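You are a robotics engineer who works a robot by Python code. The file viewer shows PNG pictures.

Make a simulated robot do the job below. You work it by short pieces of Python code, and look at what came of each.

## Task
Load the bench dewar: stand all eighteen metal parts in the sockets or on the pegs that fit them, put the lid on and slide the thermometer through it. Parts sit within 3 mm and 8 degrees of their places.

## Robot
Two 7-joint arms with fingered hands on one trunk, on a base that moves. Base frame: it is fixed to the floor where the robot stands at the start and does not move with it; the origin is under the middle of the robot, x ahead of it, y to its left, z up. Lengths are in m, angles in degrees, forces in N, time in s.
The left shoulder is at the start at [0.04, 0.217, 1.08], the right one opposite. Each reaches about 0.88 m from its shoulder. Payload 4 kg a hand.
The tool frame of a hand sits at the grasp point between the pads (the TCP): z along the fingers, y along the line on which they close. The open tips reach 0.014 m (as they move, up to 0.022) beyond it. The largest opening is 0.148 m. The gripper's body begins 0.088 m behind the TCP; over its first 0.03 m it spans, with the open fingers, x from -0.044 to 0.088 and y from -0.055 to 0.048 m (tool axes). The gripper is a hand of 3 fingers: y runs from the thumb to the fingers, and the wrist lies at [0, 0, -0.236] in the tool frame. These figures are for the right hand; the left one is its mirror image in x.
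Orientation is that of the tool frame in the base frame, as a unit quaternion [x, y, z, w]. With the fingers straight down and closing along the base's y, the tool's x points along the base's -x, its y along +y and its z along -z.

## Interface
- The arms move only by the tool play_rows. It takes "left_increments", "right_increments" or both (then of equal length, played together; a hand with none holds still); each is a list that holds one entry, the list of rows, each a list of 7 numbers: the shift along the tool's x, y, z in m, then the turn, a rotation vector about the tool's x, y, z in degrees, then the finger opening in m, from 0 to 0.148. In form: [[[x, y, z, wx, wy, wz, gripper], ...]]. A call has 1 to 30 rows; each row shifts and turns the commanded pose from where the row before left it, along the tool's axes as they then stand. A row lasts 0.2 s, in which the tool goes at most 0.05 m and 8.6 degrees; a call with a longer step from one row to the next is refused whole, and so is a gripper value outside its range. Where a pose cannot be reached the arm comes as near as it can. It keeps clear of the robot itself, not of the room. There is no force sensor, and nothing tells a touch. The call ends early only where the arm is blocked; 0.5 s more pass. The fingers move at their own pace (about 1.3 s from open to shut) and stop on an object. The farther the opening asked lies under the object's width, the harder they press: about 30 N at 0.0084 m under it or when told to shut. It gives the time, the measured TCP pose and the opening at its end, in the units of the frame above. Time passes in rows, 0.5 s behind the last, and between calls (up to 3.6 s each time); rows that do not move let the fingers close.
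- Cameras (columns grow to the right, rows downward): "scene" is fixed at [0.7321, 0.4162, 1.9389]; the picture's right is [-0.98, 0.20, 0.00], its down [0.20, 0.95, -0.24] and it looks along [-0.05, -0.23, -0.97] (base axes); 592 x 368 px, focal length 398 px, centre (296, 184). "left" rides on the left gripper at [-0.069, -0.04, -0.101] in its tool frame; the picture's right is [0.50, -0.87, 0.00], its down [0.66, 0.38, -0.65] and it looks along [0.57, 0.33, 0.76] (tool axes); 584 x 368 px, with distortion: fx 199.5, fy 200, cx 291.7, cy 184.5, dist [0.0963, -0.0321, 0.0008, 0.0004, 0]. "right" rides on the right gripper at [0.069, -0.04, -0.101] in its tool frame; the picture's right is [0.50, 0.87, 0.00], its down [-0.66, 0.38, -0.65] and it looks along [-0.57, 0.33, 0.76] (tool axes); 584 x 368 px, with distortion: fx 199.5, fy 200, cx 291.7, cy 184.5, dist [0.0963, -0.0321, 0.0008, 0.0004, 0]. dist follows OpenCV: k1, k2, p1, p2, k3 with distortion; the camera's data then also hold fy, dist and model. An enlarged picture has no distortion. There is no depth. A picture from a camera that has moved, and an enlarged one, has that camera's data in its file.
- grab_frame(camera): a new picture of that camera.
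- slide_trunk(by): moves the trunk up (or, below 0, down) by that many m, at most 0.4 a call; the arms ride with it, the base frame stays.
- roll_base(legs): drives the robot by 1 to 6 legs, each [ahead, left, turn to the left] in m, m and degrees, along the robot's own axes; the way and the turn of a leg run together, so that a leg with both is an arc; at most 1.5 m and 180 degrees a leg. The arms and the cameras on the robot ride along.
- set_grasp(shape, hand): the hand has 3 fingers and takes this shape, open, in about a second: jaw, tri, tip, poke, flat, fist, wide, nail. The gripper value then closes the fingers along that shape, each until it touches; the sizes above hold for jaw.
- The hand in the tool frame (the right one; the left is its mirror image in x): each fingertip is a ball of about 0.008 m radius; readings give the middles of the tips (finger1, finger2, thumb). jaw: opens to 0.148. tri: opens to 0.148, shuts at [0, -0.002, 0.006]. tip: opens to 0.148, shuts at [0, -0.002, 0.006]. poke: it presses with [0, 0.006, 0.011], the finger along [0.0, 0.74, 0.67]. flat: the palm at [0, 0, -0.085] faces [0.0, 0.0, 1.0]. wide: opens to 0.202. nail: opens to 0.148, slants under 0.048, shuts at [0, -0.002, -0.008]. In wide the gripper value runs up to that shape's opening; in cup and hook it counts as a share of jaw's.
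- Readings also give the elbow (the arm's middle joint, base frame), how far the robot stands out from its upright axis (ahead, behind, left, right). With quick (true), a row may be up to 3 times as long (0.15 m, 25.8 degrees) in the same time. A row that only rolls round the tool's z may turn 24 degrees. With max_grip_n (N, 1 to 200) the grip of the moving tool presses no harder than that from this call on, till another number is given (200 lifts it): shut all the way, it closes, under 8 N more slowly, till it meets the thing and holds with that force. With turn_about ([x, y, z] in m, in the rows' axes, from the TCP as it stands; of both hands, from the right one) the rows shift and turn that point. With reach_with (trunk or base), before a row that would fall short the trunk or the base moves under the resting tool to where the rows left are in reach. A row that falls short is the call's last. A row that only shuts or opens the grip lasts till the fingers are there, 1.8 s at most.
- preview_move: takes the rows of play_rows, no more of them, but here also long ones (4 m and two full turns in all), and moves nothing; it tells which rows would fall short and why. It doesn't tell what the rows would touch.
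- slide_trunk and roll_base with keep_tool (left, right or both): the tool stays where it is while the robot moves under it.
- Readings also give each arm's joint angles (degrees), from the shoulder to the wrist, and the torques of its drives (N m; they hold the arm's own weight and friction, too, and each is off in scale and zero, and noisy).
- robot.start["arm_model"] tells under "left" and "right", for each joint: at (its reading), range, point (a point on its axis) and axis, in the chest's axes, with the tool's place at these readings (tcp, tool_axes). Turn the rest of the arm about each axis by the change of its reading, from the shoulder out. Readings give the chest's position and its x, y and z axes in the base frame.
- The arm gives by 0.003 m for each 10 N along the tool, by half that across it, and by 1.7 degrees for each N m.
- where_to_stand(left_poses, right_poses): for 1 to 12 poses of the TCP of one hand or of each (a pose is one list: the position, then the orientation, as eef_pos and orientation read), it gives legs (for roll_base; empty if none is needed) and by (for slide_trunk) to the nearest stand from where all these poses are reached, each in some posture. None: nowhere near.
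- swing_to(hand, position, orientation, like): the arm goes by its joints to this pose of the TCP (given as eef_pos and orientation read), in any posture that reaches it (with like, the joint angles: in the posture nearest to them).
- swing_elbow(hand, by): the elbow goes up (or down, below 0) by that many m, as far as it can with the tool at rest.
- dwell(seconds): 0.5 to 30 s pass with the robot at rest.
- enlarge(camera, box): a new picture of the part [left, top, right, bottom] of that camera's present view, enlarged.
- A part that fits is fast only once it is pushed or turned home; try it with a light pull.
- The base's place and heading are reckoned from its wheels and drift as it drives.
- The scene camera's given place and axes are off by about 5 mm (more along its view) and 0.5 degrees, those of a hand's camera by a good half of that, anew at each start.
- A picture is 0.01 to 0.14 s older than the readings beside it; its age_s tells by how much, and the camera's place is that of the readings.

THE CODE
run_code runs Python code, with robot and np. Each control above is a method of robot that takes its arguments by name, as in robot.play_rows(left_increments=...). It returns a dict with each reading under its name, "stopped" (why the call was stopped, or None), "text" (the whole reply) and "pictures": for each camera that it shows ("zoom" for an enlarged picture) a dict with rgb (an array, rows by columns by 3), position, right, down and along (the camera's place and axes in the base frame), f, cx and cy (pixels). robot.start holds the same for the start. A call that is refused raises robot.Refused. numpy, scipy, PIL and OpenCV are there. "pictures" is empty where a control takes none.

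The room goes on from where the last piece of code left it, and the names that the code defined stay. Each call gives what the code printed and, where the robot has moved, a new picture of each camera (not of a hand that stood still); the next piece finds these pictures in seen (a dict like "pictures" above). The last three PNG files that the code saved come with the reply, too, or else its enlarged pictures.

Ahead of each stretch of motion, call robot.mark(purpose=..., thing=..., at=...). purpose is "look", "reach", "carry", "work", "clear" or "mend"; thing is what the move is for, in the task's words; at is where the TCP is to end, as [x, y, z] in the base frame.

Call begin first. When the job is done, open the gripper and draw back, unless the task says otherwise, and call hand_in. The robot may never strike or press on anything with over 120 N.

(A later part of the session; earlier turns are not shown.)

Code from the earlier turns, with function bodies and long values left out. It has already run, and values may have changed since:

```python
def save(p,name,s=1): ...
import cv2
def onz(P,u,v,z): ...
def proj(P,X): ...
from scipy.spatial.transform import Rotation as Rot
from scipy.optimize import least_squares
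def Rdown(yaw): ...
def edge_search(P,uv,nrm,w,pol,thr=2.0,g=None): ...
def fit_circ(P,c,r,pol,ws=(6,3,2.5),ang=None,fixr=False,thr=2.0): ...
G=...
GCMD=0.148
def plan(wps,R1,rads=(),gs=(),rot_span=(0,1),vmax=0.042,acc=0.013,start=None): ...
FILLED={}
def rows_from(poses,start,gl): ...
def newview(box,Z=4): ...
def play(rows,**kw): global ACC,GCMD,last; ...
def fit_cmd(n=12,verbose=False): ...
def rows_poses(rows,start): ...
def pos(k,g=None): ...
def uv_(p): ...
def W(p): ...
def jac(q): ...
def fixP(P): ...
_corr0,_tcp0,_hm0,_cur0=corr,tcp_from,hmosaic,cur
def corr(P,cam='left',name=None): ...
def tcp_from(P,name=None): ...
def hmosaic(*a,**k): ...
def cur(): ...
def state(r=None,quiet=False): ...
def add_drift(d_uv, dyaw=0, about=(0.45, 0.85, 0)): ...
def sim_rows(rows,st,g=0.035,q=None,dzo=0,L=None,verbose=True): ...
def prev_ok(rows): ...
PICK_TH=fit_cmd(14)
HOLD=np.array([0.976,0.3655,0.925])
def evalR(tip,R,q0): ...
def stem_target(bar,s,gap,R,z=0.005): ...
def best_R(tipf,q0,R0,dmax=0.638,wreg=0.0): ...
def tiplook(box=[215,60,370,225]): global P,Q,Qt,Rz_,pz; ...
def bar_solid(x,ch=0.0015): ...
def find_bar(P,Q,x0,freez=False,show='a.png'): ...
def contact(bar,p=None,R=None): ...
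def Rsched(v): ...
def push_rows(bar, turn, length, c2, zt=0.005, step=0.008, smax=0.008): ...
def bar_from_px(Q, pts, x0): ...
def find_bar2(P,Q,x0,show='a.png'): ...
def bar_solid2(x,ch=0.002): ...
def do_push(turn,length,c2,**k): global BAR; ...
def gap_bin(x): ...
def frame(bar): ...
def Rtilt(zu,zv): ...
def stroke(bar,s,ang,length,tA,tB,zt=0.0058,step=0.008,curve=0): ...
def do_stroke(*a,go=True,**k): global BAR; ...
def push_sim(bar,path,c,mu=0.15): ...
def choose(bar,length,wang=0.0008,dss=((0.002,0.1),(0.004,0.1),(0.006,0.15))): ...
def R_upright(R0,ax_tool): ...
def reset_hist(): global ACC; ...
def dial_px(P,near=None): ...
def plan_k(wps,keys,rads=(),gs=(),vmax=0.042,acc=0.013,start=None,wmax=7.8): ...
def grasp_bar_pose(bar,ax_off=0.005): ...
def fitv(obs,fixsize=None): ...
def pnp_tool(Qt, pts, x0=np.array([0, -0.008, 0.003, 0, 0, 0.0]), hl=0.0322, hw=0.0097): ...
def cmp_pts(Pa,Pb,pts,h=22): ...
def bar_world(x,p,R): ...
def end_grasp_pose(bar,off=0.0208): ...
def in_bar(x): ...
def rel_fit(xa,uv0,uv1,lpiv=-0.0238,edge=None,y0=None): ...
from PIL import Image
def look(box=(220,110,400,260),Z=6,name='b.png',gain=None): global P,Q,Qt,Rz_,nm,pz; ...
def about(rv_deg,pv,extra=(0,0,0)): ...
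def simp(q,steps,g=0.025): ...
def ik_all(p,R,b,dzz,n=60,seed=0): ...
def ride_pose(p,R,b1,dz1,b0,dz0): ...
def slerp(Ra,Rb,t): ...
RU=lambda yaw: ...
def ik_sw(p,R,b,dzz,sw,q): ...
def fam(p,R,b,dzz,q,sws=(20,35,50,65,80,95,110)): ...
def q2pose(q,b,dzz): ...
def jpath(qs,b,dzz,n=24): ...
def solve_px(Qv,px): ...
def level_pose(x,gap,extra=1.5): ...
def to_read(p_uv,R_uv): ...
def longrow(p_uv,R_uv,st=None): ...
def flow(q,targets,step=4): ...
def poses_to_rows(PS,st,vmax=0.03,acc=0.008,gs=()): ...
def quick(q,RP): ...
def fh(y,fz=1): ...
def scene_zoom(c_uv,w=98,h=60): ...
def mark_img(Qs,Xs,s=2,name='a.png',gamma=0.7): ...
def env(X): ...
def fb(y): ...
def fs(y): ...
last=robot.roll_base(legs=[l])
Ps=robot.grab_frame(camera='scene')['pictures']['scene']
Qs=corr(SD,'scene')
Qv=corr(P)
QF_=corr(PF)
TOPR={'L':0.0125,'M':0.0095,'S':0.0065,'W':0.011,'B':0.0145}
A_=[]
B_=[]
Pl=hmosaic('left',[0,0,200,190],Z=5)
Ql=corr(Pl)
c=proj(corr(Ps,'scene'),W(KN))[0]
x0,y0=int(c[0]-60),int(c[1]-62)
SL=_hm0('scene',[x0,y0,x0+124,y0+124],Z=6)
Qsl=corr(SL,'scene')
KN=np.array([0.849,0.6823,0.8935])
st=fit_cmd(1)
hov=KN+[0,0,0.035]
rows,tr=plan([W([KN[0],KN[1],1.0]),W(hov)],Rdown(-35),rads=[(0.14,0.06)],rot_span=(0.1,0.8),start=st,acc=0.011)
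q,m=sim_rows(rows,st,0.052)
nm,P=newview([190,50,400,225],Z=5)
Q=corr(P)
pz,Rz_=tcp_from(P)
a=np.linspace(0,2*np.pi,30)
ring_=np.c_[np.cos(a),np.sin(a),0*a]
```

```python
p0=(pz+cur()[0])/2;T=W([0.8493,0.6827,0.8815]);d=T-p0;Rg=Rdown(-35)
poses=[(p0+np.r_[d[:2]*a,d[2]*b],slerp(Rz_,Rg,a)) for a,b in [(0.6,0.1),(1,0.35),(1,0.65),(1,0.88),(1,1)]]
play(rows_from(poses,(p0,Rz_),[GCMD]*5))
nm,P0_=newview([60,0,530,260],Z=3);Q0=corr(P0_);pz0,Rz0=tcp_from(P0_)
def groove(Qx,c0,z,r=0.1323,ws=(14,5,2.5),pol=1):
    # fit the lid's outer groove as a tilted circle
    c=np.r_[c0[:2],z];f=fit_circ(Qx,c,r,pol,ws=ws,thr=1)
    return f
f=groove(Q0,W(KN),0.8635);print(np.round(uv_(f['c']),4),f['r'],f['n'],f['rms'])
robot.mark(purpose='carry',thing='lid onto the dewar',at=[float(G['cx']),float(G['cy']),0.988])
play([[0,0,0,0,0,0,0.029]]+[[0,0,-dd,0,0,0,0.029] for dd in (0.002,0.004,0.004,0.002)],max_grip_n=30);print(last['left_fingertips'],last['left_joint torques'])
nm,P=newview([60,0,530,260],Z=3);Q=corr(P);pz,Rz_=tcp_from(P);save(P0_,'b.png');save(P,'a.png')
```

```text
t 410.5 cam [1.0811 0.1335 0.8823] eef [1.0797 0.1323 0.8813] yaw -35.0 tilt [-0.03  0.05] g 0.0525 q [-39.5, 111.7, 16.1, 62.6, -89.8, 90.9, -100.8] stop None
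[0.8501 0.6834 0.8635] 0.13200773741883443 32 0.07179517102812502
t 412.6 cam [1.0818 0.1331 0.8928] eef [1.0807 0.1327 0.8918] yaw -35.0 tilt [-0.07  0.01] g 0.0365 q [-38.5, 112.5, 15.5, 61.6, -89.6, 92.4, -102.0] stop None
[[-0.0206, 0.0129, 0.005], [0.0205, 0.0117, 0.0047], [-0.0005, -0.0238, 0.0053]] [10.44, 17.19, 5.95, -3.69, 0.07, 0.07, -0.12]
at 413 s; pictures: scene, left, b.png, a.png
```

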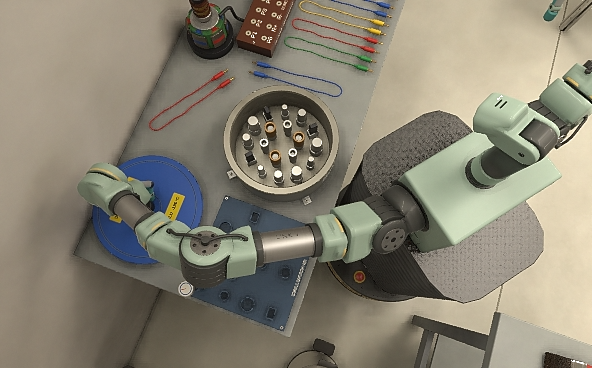

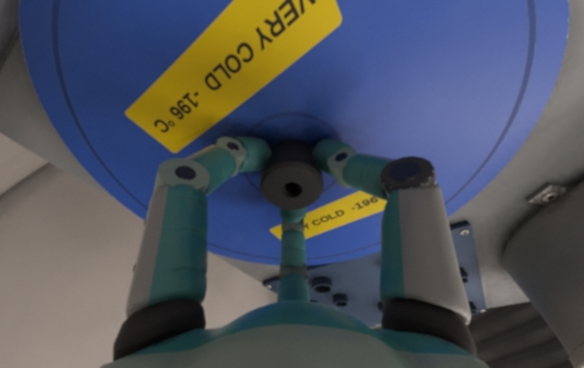

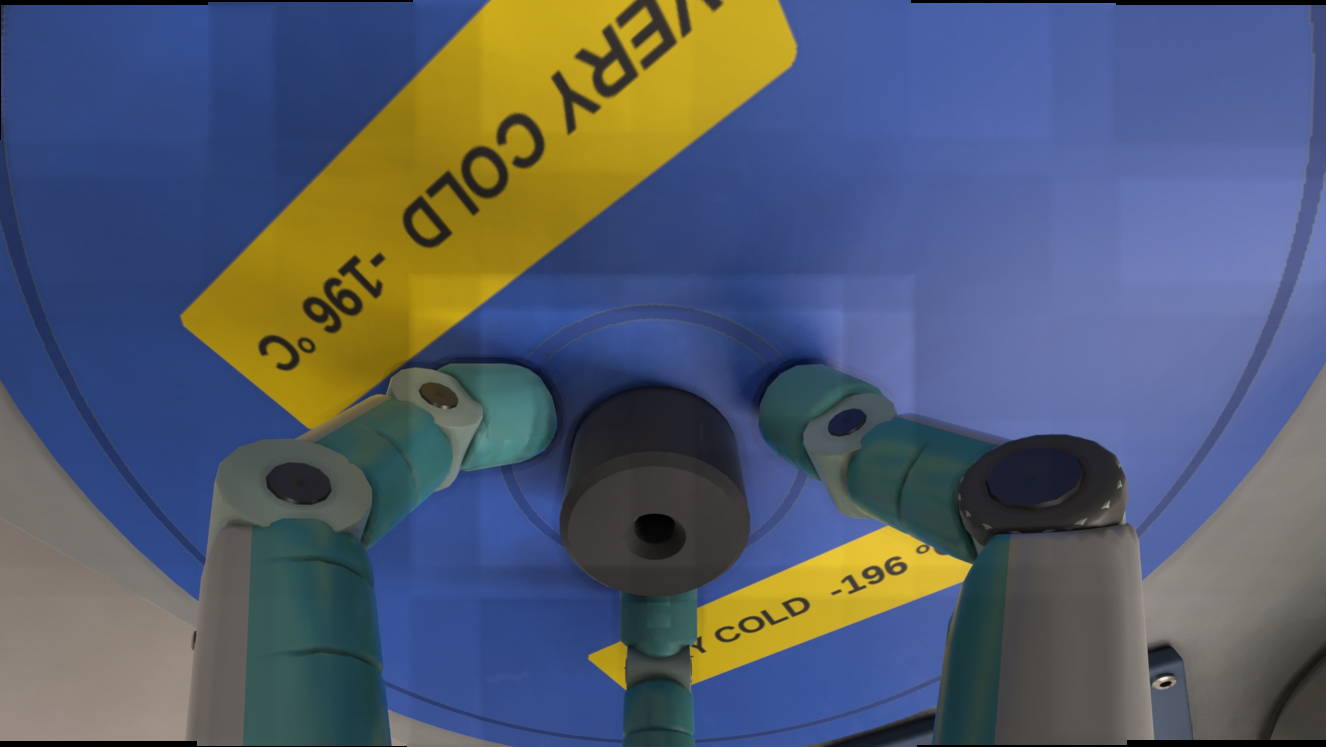

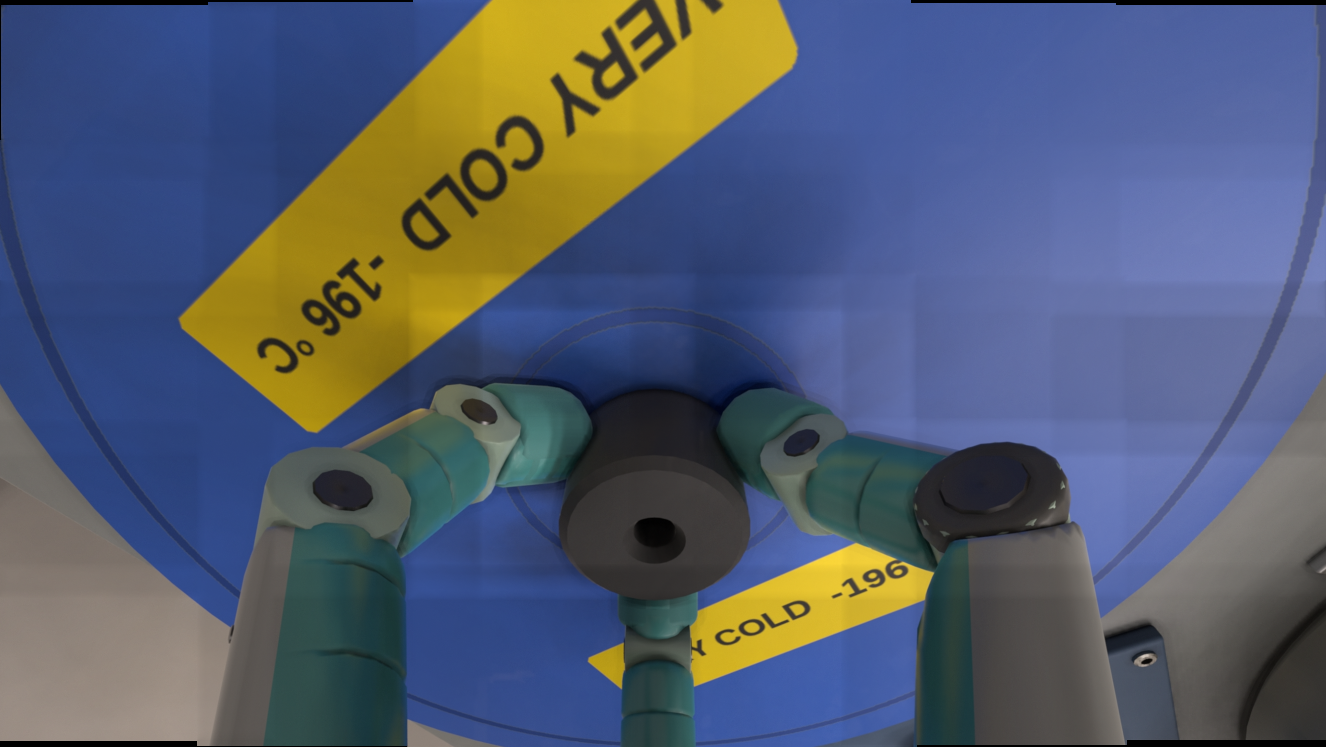

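```python
Pl0=P
st=fit_cmd(4);p0=uv_(st[0]);DC=np.array([0.5665,0.4036,0.961])
wp=[[p0[0]-0.03,p0[1]-0.025,1.027],[DC[0],DC[1],1.027],[DC[0],DC[1],1.0035]]
rows,tr=plan([W(p) for p in wp],Rdown(-35),rads=[(0.07,0.06),(0.05,0.02)],start=st,vmax=0.035,acc=0.008)
print(len(rows));q,m=sim_rows(rows,st,0.037);assert prev_ok(rows)
a=np.linspace(0,2*np.pi,72,endpoint=False);LIDX=np.r_[np.c_[np.cos(a)*0.151,np.sin(a)*0.151,np.full(72,-0.028)],np.c_[np.cos(a)*0.129,np.sin(a)*0.129,np.full(72,-0.036)]]
w={}
for p,R,_ in rows_poses(rows,st):
    for k,v in env(LIDX+uv_(p)).items():
        if k in('dewar','therm','back'): w[k]=min(w.get(k,1),round(float(v.min()),3))
print(w);assert w['dewar']>0.004 and w['therm']>0.03
play(rows);state();print(last['left_fingertips'])
nm,P=newview([60,0,530,260],Z=3);Q=corr(P);pz,Rz_=tcp_from(P);save(P,'a.png')
print(cmp_pts(Pl0,P,[(190,322),(790,55),(655,535),(600,660)]))
Ps=robot.grab_frame(camera='scene')['pictures']['scene'];c=proj(corr(Ps,'scene'),W(DC))[0];x0,y0=int(c[0]-70),int(c[1]-68)
SD=_hm0('scene',[x0,y0,x0+140,y0+146],Z=6);Qs=corr(SD,'scene');save(SD,'b.png',1.3)
```

```text
19
sim q [-26. 132.  37. 123. -82.  87. -28.] sw 62 elbow [0.544 0.675 1.303] err 0.0000 {'top': (0.026, 42, 0), 'rail': (0.062, 42, 0), 'back': (0.047, 62, 0), 'dewar': (0.026, 12, 18)}
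{'back': -0.01, 'dewar': 0.005, 'therm': 0.079}
t 417.4 cam [0.6939 0.0449 1.0038] eef [0.6926 0.0432 1.0037] yaw -35.0 tilt [0.1  0.13] g 0.0368 q [-24.6, 132.1, 36.9, 124.0, -81.1, 87.5, -27.9] stop None
base [  0.1047   0.4183 -39.1911] chest [0.1106 0.4156 1.0776] travel [-0.249, 0.257] q [-24.6 132.1  36.9 124.  -81.1  87.5 -27.9] sw 62 stop None
  tcp [0.5659 0.4017 1.0037] elbow [0.54  0.676 1.305] {'dewar': (0.03, 27)} {'pedal': 0.236, 'leg': 0.222, 't2': 0.09}
[[-0.0216, 0.0115, 0.0051], [0.0205, 0.0117, 0.0047], [-0.0005, -0.0238, 0.0053]]
[(-0.3, -8.7, 0.98), (6.3, -4.5, 0.99), (0.5, -3.6, 0.97), (-1.9, -0.2, 0.95)]
at 417 s; pictures: scene, left, a.png, b.png
```

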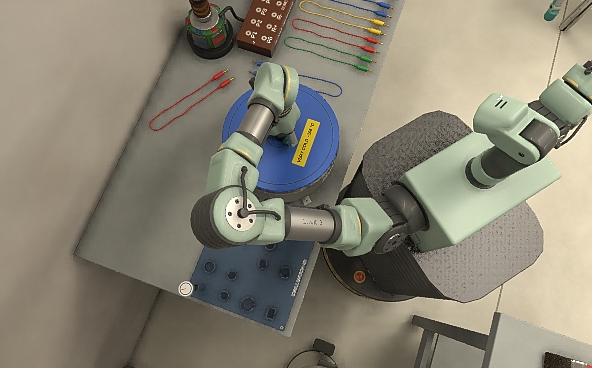

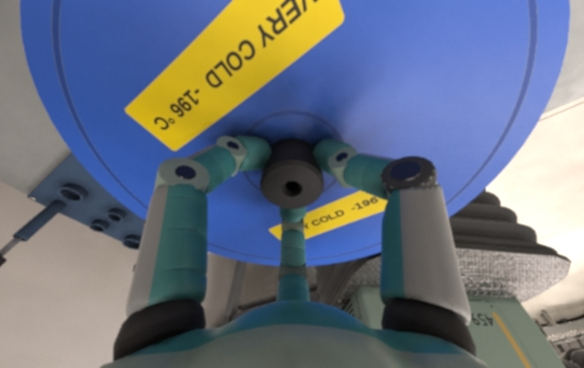

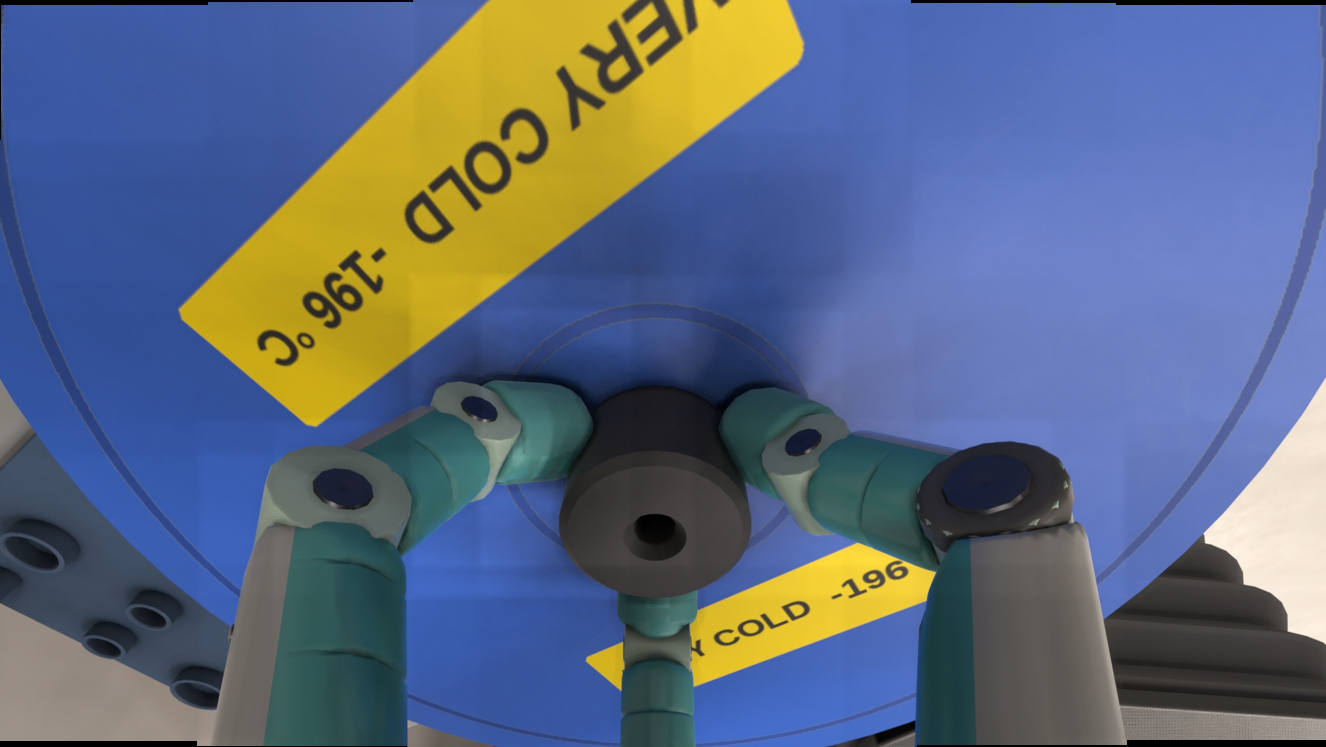

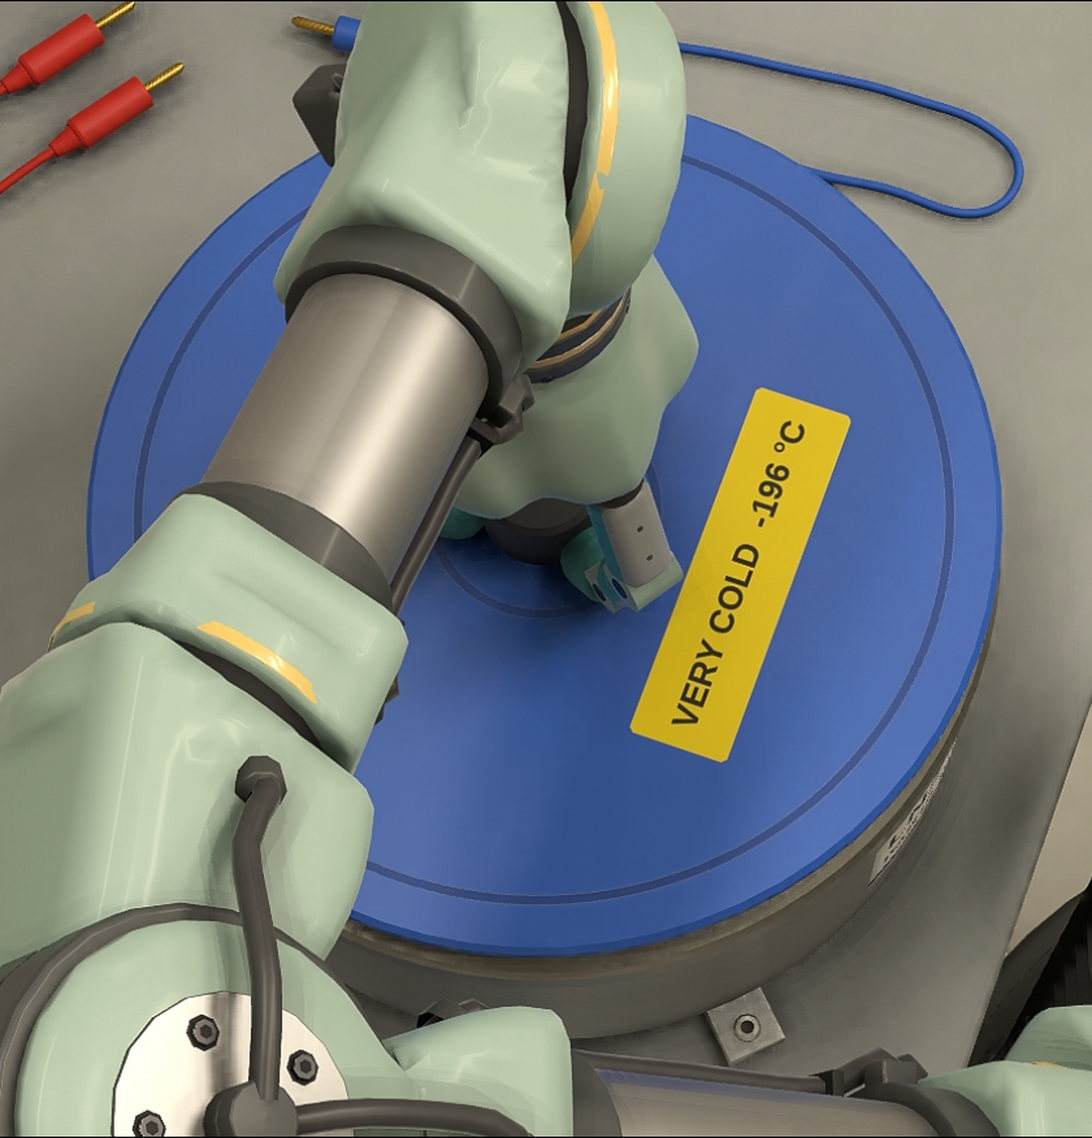

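```python
def fit_disc(Qx,c,r,ws=(10,4,2.5),pol=1,fixz=None):
    f=fit_circ(Qx,c,r,pol,ws=(ws[0],5),thr=1);x=np.r_[f['c'],0,0]
    a=np.linspace(0,2*np.pi,240,endpoint=False)
    def ring3(x): 
        R=Rot.from_rotvec([x[3],x[4],0]).as_matrix();return x[:3]+np.c_[np.cos(a),np.sin(a),0*a]@R.T*r,R[:,2]
    H_,W_=Qx['rgb'].shape[:2]
    for w in ws:
        uv=proj(Qx,ring3(x)[0]);t=np.roll(uv,-1,0)-np.roll(uv,1,0);n=np.c_[t[:,1],-t[:,0]];n/=np.linalg.norm(n,axis=1)[:,None];n*=np.sign(((uv-proj(Qx,x[:3]))*n).sum(1))[:,None]
        ins=(uv[:,0]>14)&(uv[:,1]>14)&(uv[:,0]<W_-14)&(uv[:,1]<H_-14);ii=uv.astype(int);ins[ins]&=(lambda col:(col[:,2]>col[:,1]+15)&(col[:,2]>col[:,0]+30))(Qx['rgb'][ii[ins,1],ii[ins,0]].astype(int))
        e,ok,_=edge_search(Qx,uv[ins],n[ins],w,pol,1);e=e[ok]
        D=np.array(Qx['along'])+np.outer((e[:,0]-Qx['cx'])/Qx['f'],Qx['right'])+np.outer((e[:,1]-Qx['cy'])/Qx['f'],Qx['down']);o=np.array(Qx['position'])
        def res(x):
            nn=ring3(x)[1];X=o+D*(((x[:3]-o)@nn)/(D@nn))[:,None];rr=(np.linalg.norm(X-x[:3],axis=1)-r)*1000
            return rr if fixz is None else np.r_[rr,(x[2]-fixz)*1e4,x[3:]*100]
        s=least_squares(res,x,loss='cauchy',f_scale=0.15,x_scale=[.001]*3+[.01]*2);x=s.x
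    print('disc centre',np.round(uv_(x[:3]),4),'normal (uv) deg',np.round(np.degrees(uv_(ring3(x)[1])[:2]),2),'n',int((np.abs(s.fun)<0.4).sum()),len(e));return x,ring3(x)[1]
x0_,n0=fit_disc(Q0,W(np.r_[KN[:2],0.8635]),0.1323);print(' in tool',np.round(Rz0.T@(x0_[:3]-pz0)*1000,1),np.round(np.degrees(Rz0.T@n0)[:2],2))
x1_,n1=fit_disc(Q,pz+[0,0,-0.018],0.1323);print(' in tool',np.round(Rz_.T@(x1_[:3]-pz)*1000,1),np.round(np.degrees(Rz_.T@n1)[:2],2))
for z in (0.9845,0.9865): fit_disc(Qs,W(np.r_[DC[:2],z]),0.1323,fixz=z)
fit_disc(Qsl,W(np.r_[KN[:2],0.8635]),0.1323,fixz=0.8635);
```

```text
disc centre [0.8497 0.6836 0.8632] normal (uv) deg [-0.05  0.01] n 81 81
 in tool [-1.1  0.4 19.1] [0.1  0.03]
disc centre [0.5676 0.4038 0.9857] normal (uv) deg [ 0.39 -0.11] n 79 79
 in tool [-1.4 -0.  18.1] [-0.4   0.08]
disc centre [0.5671 0.4026 0.9845] normal (uv) deg [0.22 0.23] n 164 162
disc centre [0.567  0.4034 0.9865] normal (uv) deg [ 0.58 -0.06] n 163 163
disc centre [0.8492 0.6822 0.8635] normal (uv) deg [ 0.1 -0.1] n 190 187
at 417 s; pictures: none, as the robot has not moved
```

```python
p0=(pz+cur()[0])/2;d=W([-0.0005,0.0005,-0.018]);rv=np.cross(n1,[0,0,1.]);Rg=Rot.from_rotvec(rv).as_matrix()@Rz_
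poses=[(p0+np.r_[d[:2]*a,d[2]*b],slerp(Rz_,Rg,a)) for a,b in [(0.7,0.12),(1,0.36),(1,0.6),(1,0.8),(1,0.93),(1,1)]]
play(rows_from(poses,(p0,Rz_),[GCMD]*6));print(last['left_fingertips'],last['left_joint torques'])
def lidlook():
    global nm,P,Q,pz,Rz_,x1_,n1,Qs,SD
    nm,P=newview([60,0,530,260],Z=3);Q=corr(P);pz,Rz_=tcp_from(P);save(P,'a.png')
    x1_,n1=fit_disc(Q,pz+[0,0,-0.017],0.1323);print(' in tool',np.round(Rz_.T@(x1_[:3]-pz)*1000,1),np.round(np.degrees(Rz_.T@n1)[:2],2))
    SD=_hm0('scene',[x0,y0,x0+140,y0+146],Z=6);Qs=corr(SD,'scene');save(SD,'b.png',1.3)
    fit_disc(Qs,W(np.r_[DC[:2],x1_[2]]),0.1323,fixz=x1_[2])
lidlook()
```

```text
t 418.8 cam [0.6932 0.0447 0.9874] eef [0.693  0.0459 0.9858] yaw -35.4 tilt [ 0.45 -0.45] g 0.0368 q [-26.0, 131.6, 36.3, 126.2, -83.0, 84.5, -25.1] stop None
[[-0.0216, 0.0115, 0.0051], [0.0199, 0.0119, 0.004], [-0.0005, -0.0238, 0.0053]] [10.62, 8.24, 4.81, -2.97, -0.07, 0.01, -0.05]
disc centre [0.5671 0.4032 0.9694] normal (uv) deg [-0.13 -0.05] n 76 76
 in tool [-1.2  0.1 17.9] [-0.51 -0.16]
disc centre [0.5669 0.4035 0.9694] normal (uv) deg [ 0.05 -0.02] n 168 165
at 419 s; pictures: scene, left, a.png, b.png
```

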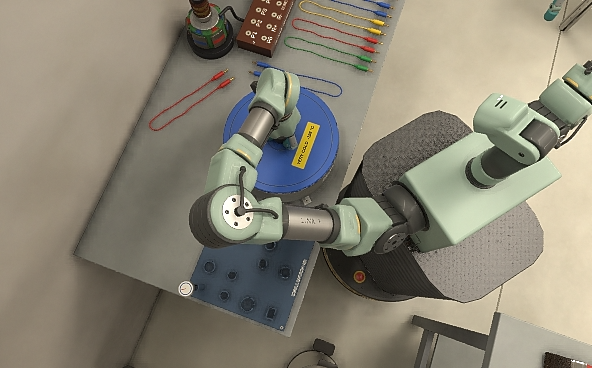

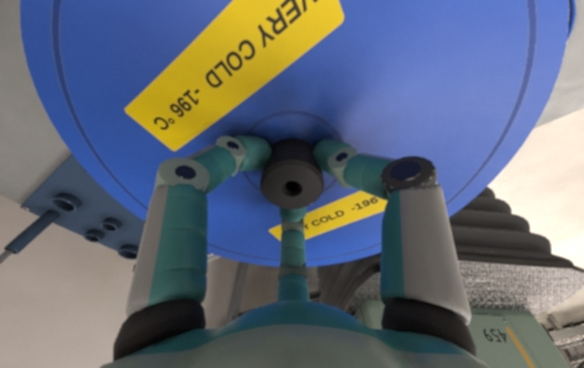

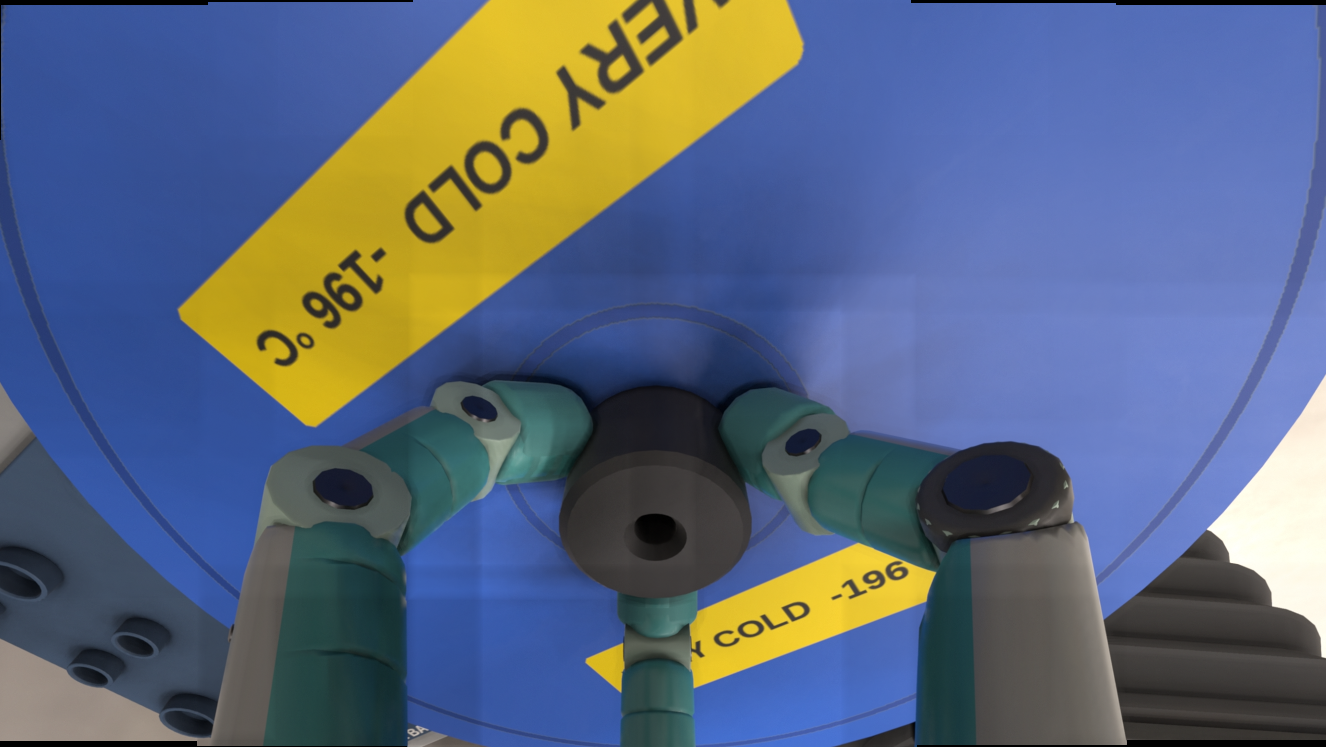

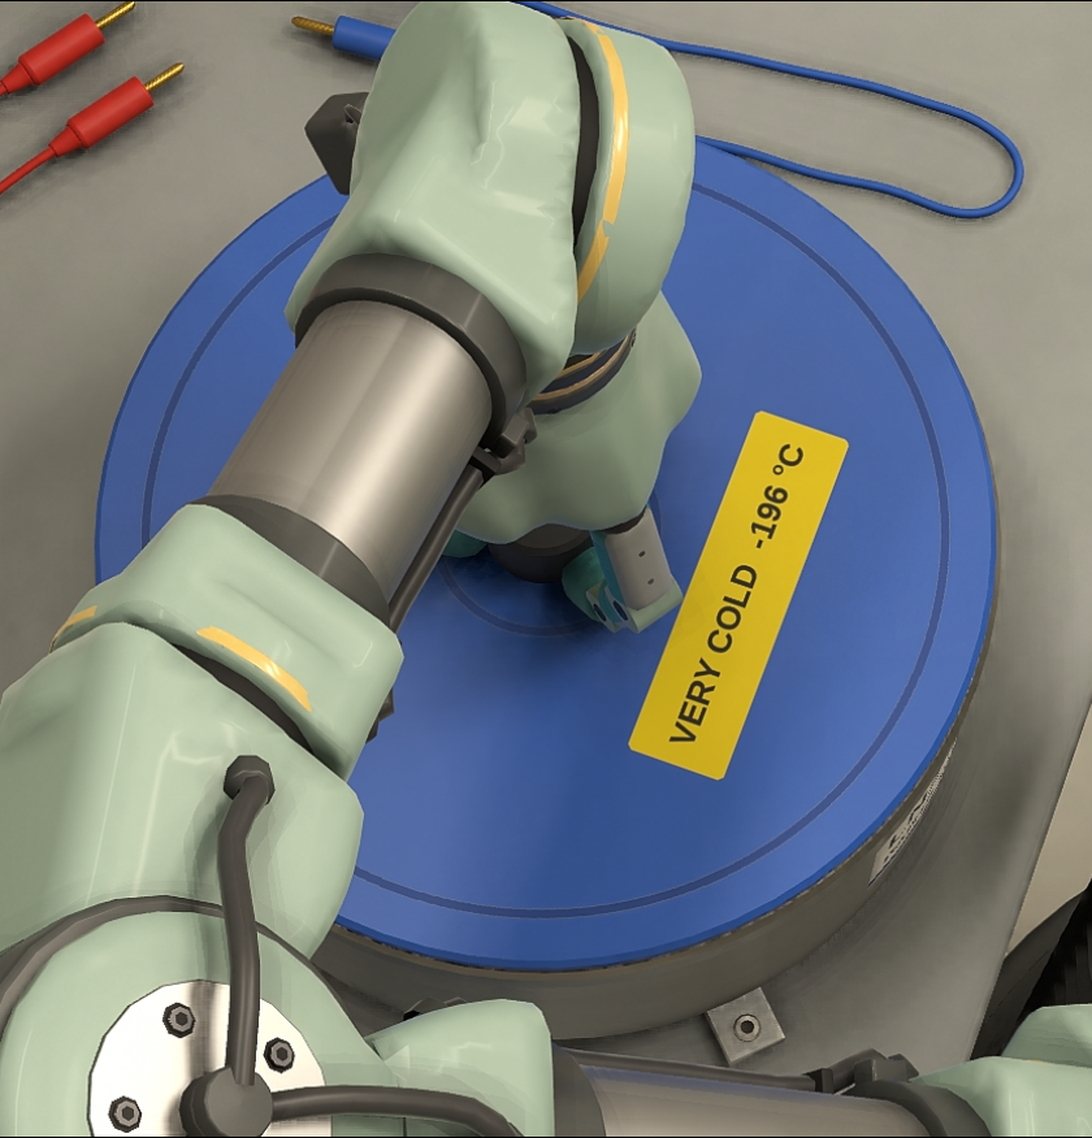

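```python
robot.mark(purpose='work',thing='press the lid home',at=[float(G['cx']),float(G['cy']),0.978])
tq0=np.array(last['left_joint torques'])
play([[0,0,dd,0,0,0,GCMD] for dd in (0.002,0.003,0.003,0.002)]);print(last['left_fingertips'],last['left_joint torques'])
q,_,_=state(quiet=True);J=jac(q)[2];print('force est',np.round(np.linalg.lstsq(J[:3].T,np.array(last['left_joint torques'])-tq0,rcond=None)[0],1))
lidlook()
```

```text
t 419.8 cam [0.6927 0.0453 0.9865] eef [0.693  0.044  0.9866] yaw -35.4 tilt [ 0.49 -0.82] g 0.0379 q [-26.4, 131.6, 36.1, 126.2, -83.3, 83.9, -24.8] stop None
[[-0.022, 0.0126, 0.0044], [0.0199, 0.0119, 0.004], [-0.0001, -0.0234, 0.0039]] [3.53, 7.48, 0.36, -1.23, -0.23, -0.62, -0.12]
force est [  4.5  -1.2 -22.9]
disc centre [0.5665 0.4037 0.9697] normal (uv) deg [-0.02  0.06] n 71 71
 in tool [-1.4  0.4 16.8] [-0.85 -0.33]
disc centre [0.5668 0.4037 0.9697] normal (uv) deg [ 0.1  -0.07] n 168 166
at 420 s; pictures: scene, a.png, b.png
```

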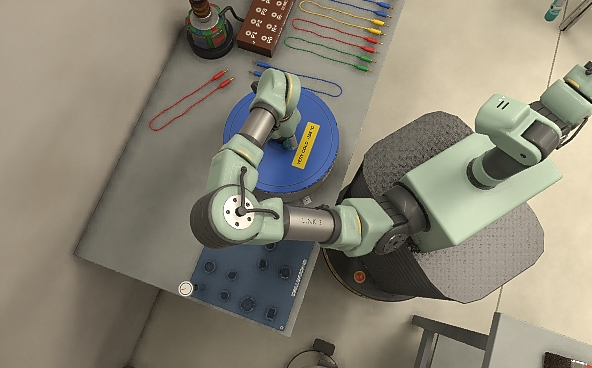

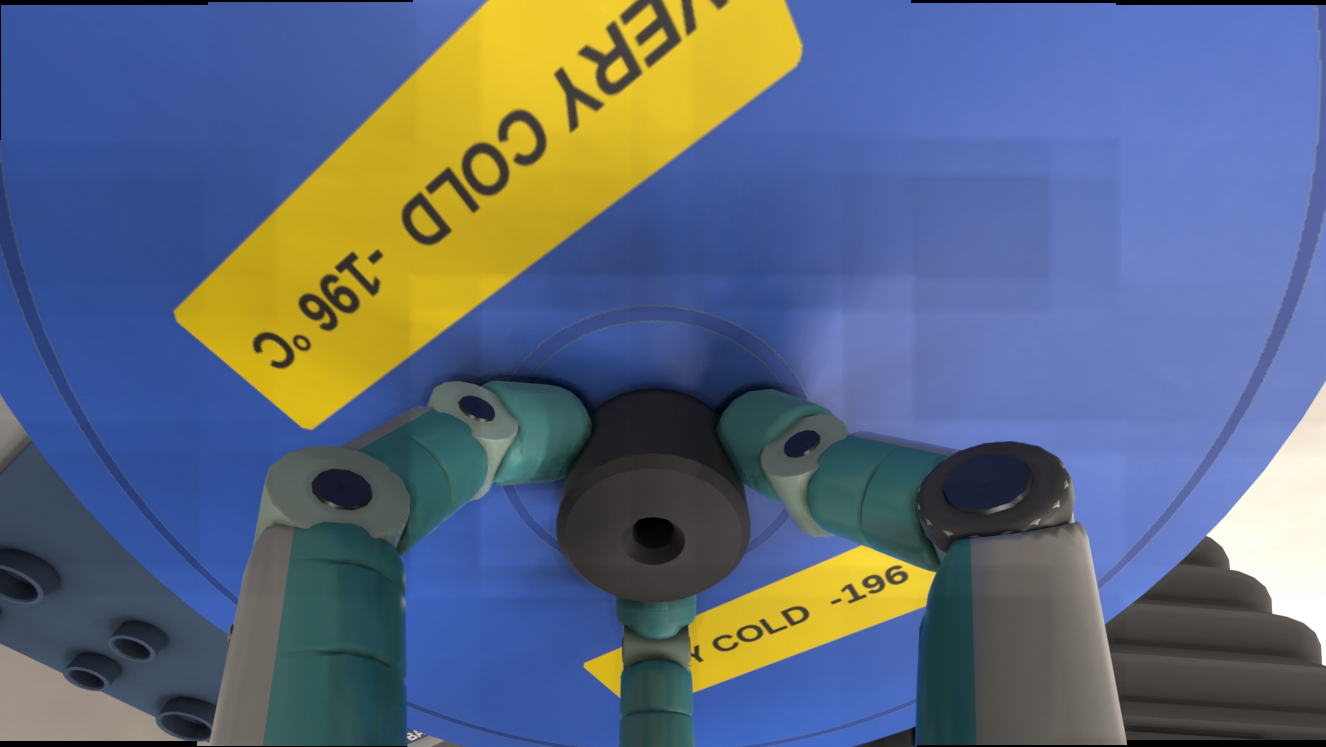

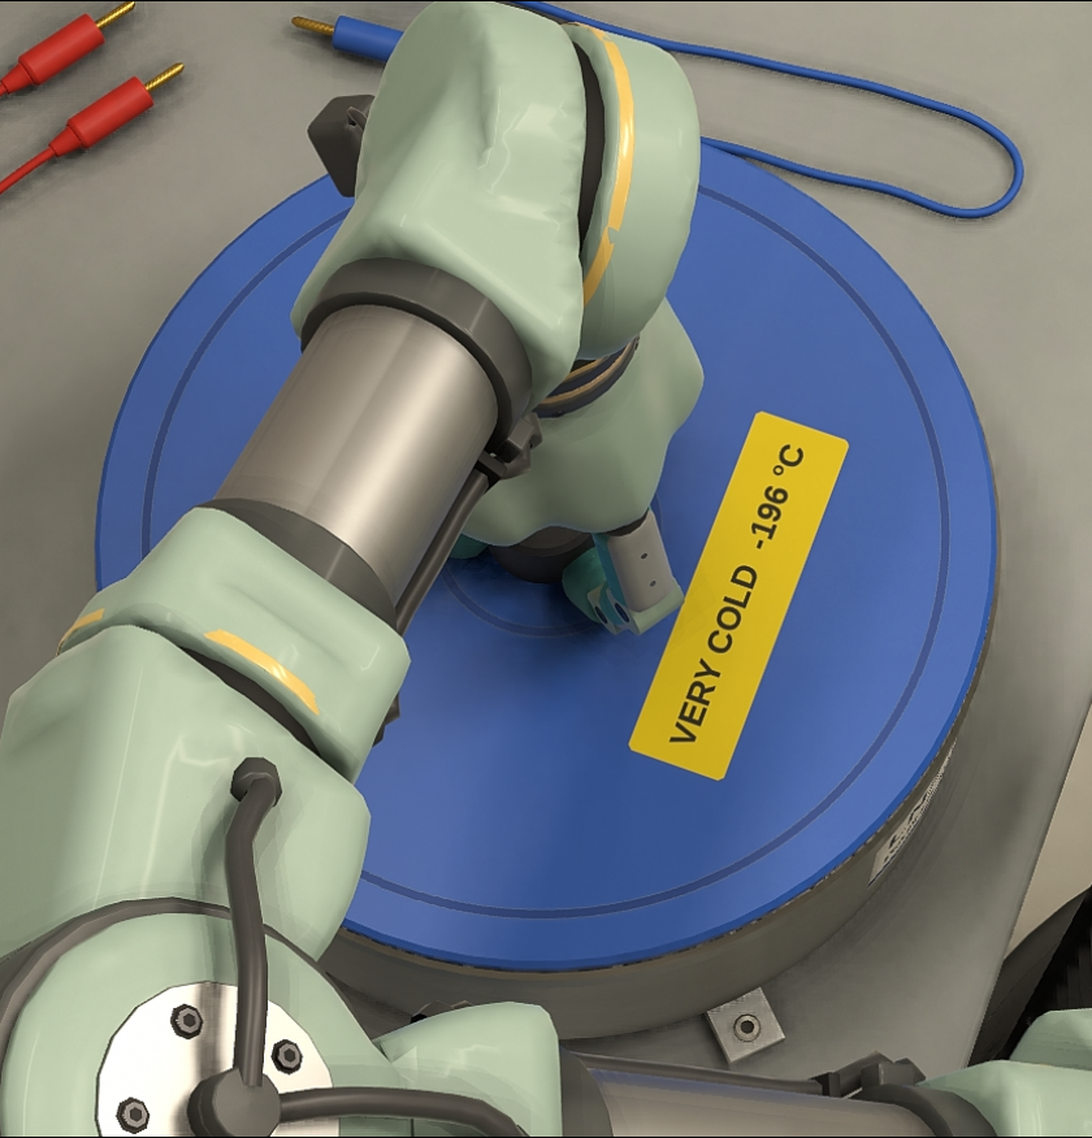

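```python
Pr=robot.grab_frame(camera='right')['pictures']['right'];Qr=corr(fixP(Pr),'right') if False else None
Zr=robot.enlarge(camera='right',box=[385,150,483,211])['pictures']['zoom'];save(Zr,'a.png',2.5)
Zs=robot.enlarge(camera='scene',box=[255,165,353,226])['pictures']['zoom'];Qz=corr(Zs,'scene')
a=np.radians(np.arange(60,200,4));ring_=np.c_[np.cos(a),np.sin(a),0*a]
im=cv2.resize(Zs['rgb'][60:260,:400],None,fx=4,fy=4,interpolation=cv2.INTER_CUBIC)
for r_,z,col in ((0.15,0.9675,(255,0,0)),(0.15,0.9615,(0,255,0)),(0.15,0.9595,(255,255,0))):
    for p in proj(Qz,np.r_[G['cx'],G['cy'],z]+ring_[::4]*r_): cv2.circle(im,(int((p[0]+.5)*4),int((p[1]-60+.5)*4)),1,col,-1)
Image.fromarray(im).save('b.png')
```

```text
at 420 s; pictures: a.png, b.png
```

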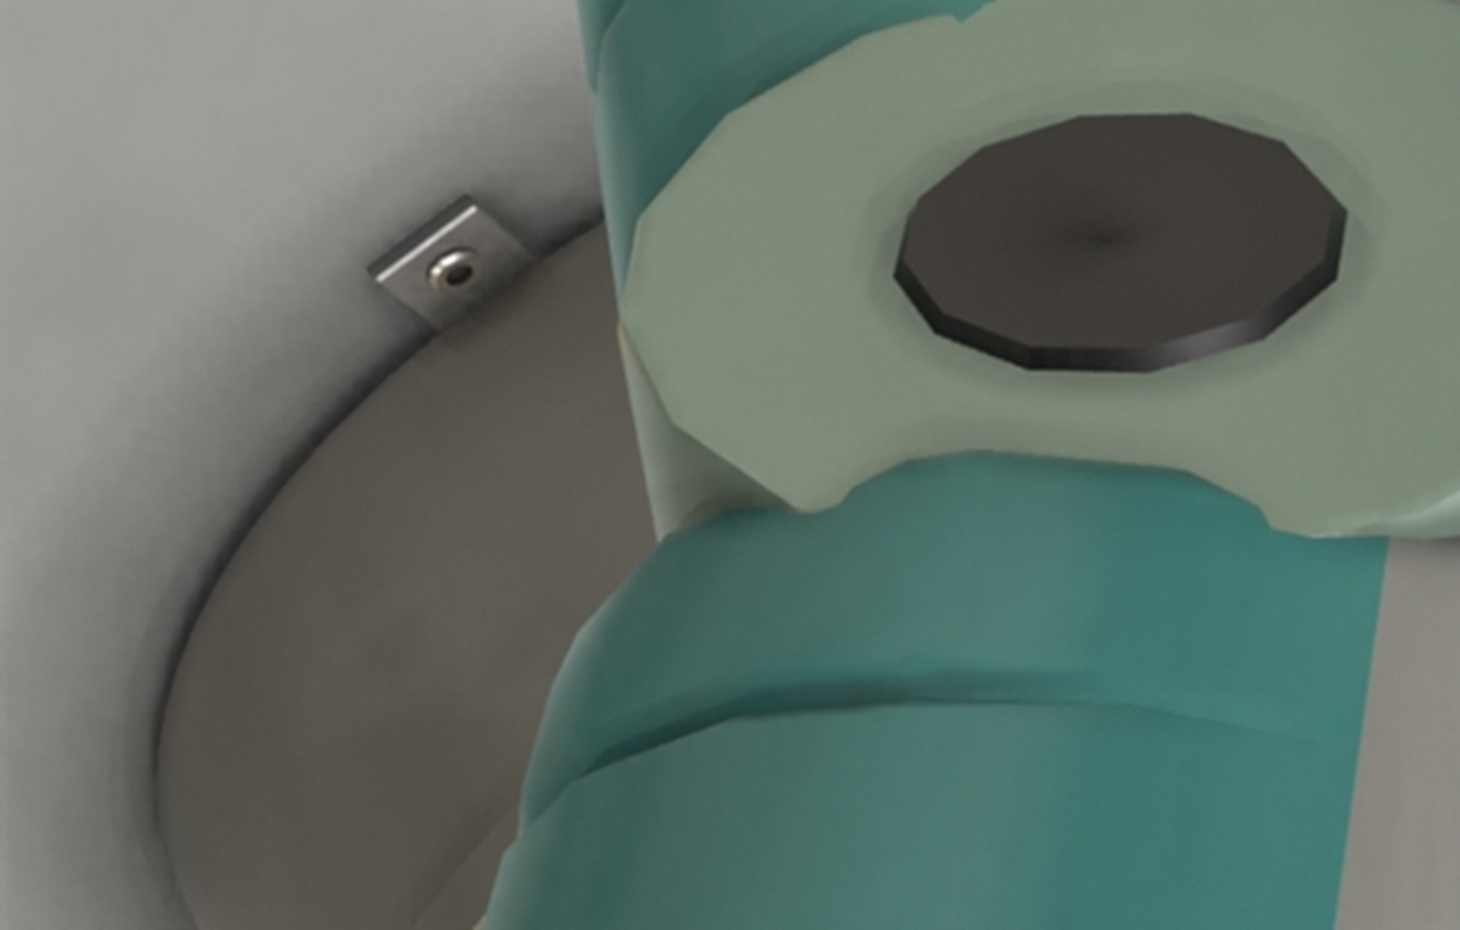

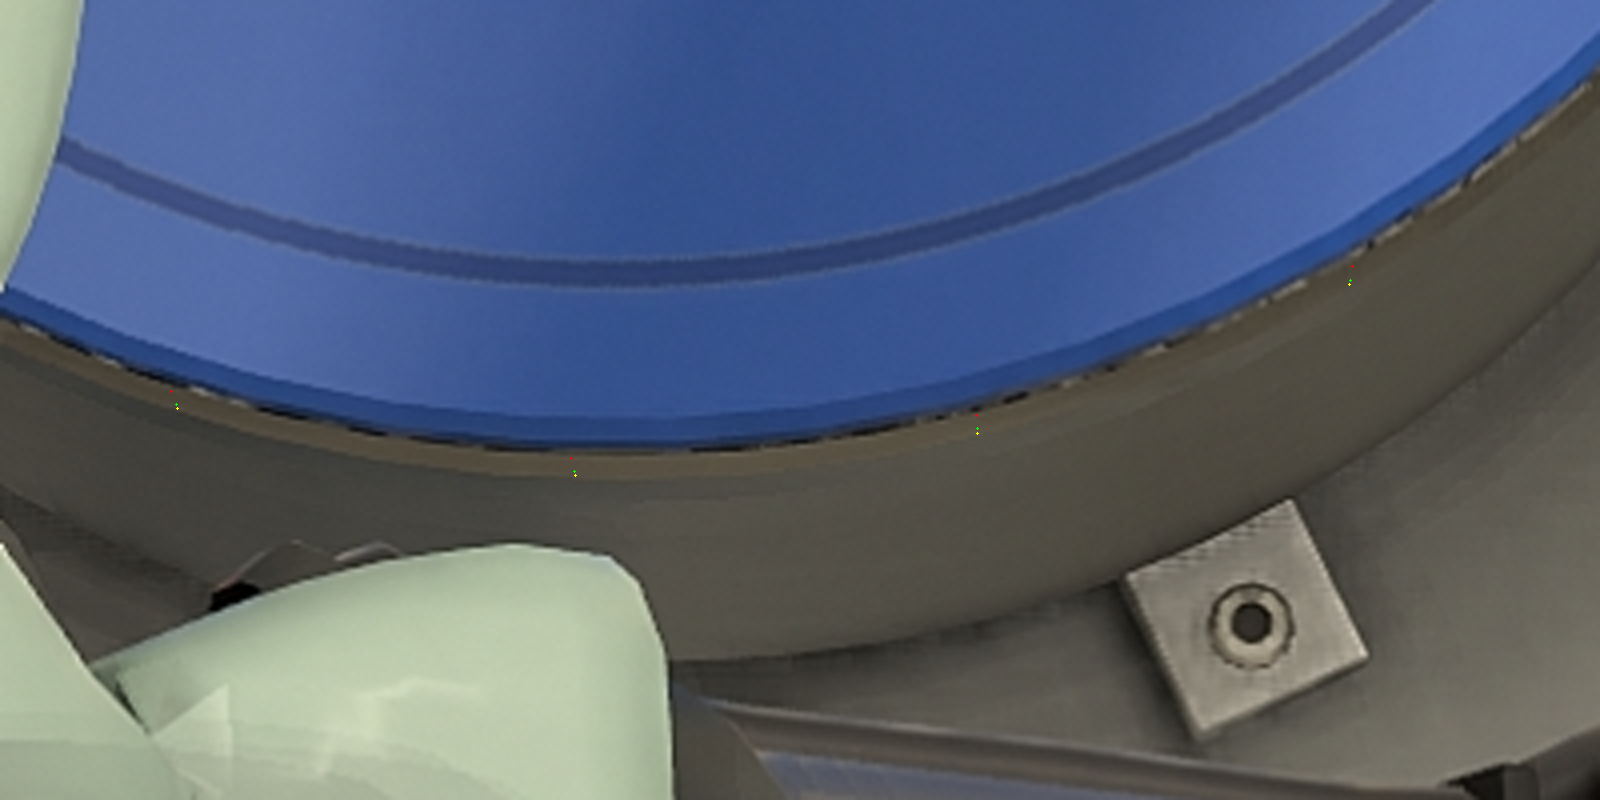

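```python
xg,ng_=fit_disc(Ql,W(np.r_[KN[:2],0.8635]),0.1323)
cg=xg[:3];cam=np.array(Ql['position']);d=cam-cg;a0=np.arctan2(d[1],d[0])
from scipy.ndimage import map_coordinates
for da in (0,12,25,40):
    prof=[]
    for dd in np.linspace(-1.5,1.5,9):
        a=a0+np.radians(da+dd);rr=np.arange(0.140,0.165,0.0002);uv=proj(Ql,cg+np.outer(rr,[np.cos(a),np.sin(a),0]))
        prof.append(np.stack([map_coordinates(Ql['rgb'][...,k].astype(float),[uv[:,1],uv[:,0]],order=1) for k in range(3)],1))
    pr=np.mean(prof,0);g=np.abs(np.gradient(pr,axis=0)).sum(1);pk=[i for i in range(2,len(g)-2) if g[i]>=g[i-2:i+3].max() and g[i]>1.5]
    a=a0+np.radians(da);e=cg+0.149*np.array([np.cos(a),np.sin(a),0]);sl=((cam-e)[:2]@[np.cos(a),np.sin(a)])/(cam-e)[2]
    print(da,'slope %.3f'%sl,[(round(rr[i]*1000,1),round(g[i],1)) for i in pk])
u=proj(Ql,cg+0.149*np.array([np.cos(a0),np.sin(a0),0]))[0].astype(int);print(u)
Image.fromarray(cv2.resize(Pl['rgb'][max(u[1]-70,0):u[1]+70,u[0]-90:u[0]+90],None,fx=6,fy=6,interpolation=cv2.INTER_CUBIC)).save('a.png')
```

```text
disc centre [0.8481 0.6832 0.8638] normal (uv) deg [0.04 0.13] n 116 116
0 slope 0.568 [(np.float64(146.0), np.float64(5.7)), (np.float64(149.2), np.float64(22.5)), (np.float64(151.4), np.float64(24.0)), (np.float64(152.6), np.float64(6.2)), (np.float64(153.4), np.float64(7.7)), (np.float64(155.0), np.float64(11.2)), (np.float64(157.6), np.float64(4.2)), (np.float64(159.2), np.float64(2.9)), (np.float64(161.2), np.float64(1.5))]
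12 slope 0.544 [(np.float64(146.0), np.float64(6.1)), (np.float64(149.2), np.float64(25.8)), (np.float64(151.2), np.float64(24.0)), (np.float64(154.2), np.float64(8.9)), (np.float64(155.0), np.float64(9.9)), (np.float64(156.0), np.float64(7.6)), (np.float64(160.6), np.float64(1.5))]
25 slope 0.465 [(np.float64(141.2), np.float64(15.9))]
40 slope 0.310 []
[829 291]
at 420 s; pictures: a.png
```

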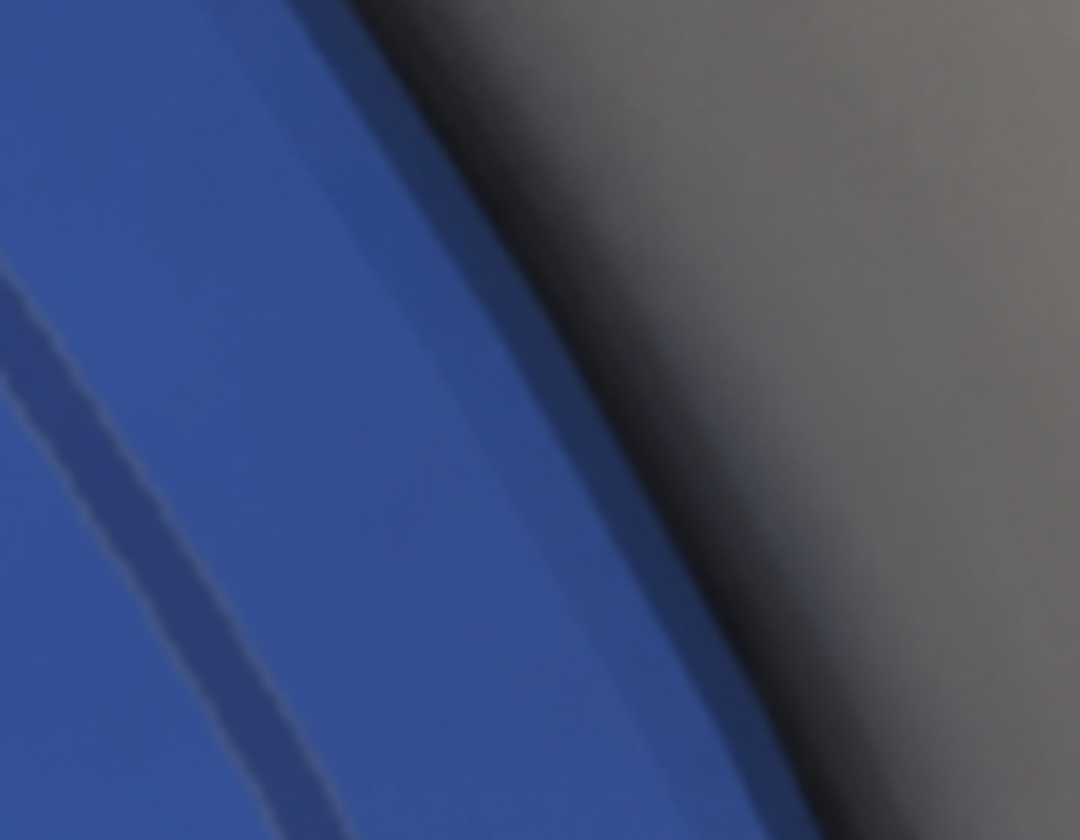

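```python
Qt_=scene_zoom((0.636,0.826,0.99));
f=fit_circ(Qt_,np.array([0.9762,0.3675,0.998]),0.0165,-1,ws=(10,4,2.5));print(f['c'],uv_(f['c']),f['r'],f['n'])
mark_img(Qt_,[(f['c'][None],(255,0,0)),(np.array([HOLD]),(0,255,0))]);DT=f['c'].copy()
print(PICK_TH)
```

```text
[0.9773 0.3671 0.998 ] [0.6373 0.8271 0.998 ] 0.01444168320230321 34
(array([0.9722, 0.3668, 0.9954]), array([[-0.5235, -0.852 ,  0.0003],
       [-0.852 ,  0.5235,  0.0012],
       [-0.0012,  0.0004, -1.    ]]))
at 420 s; pictures: a.png
```

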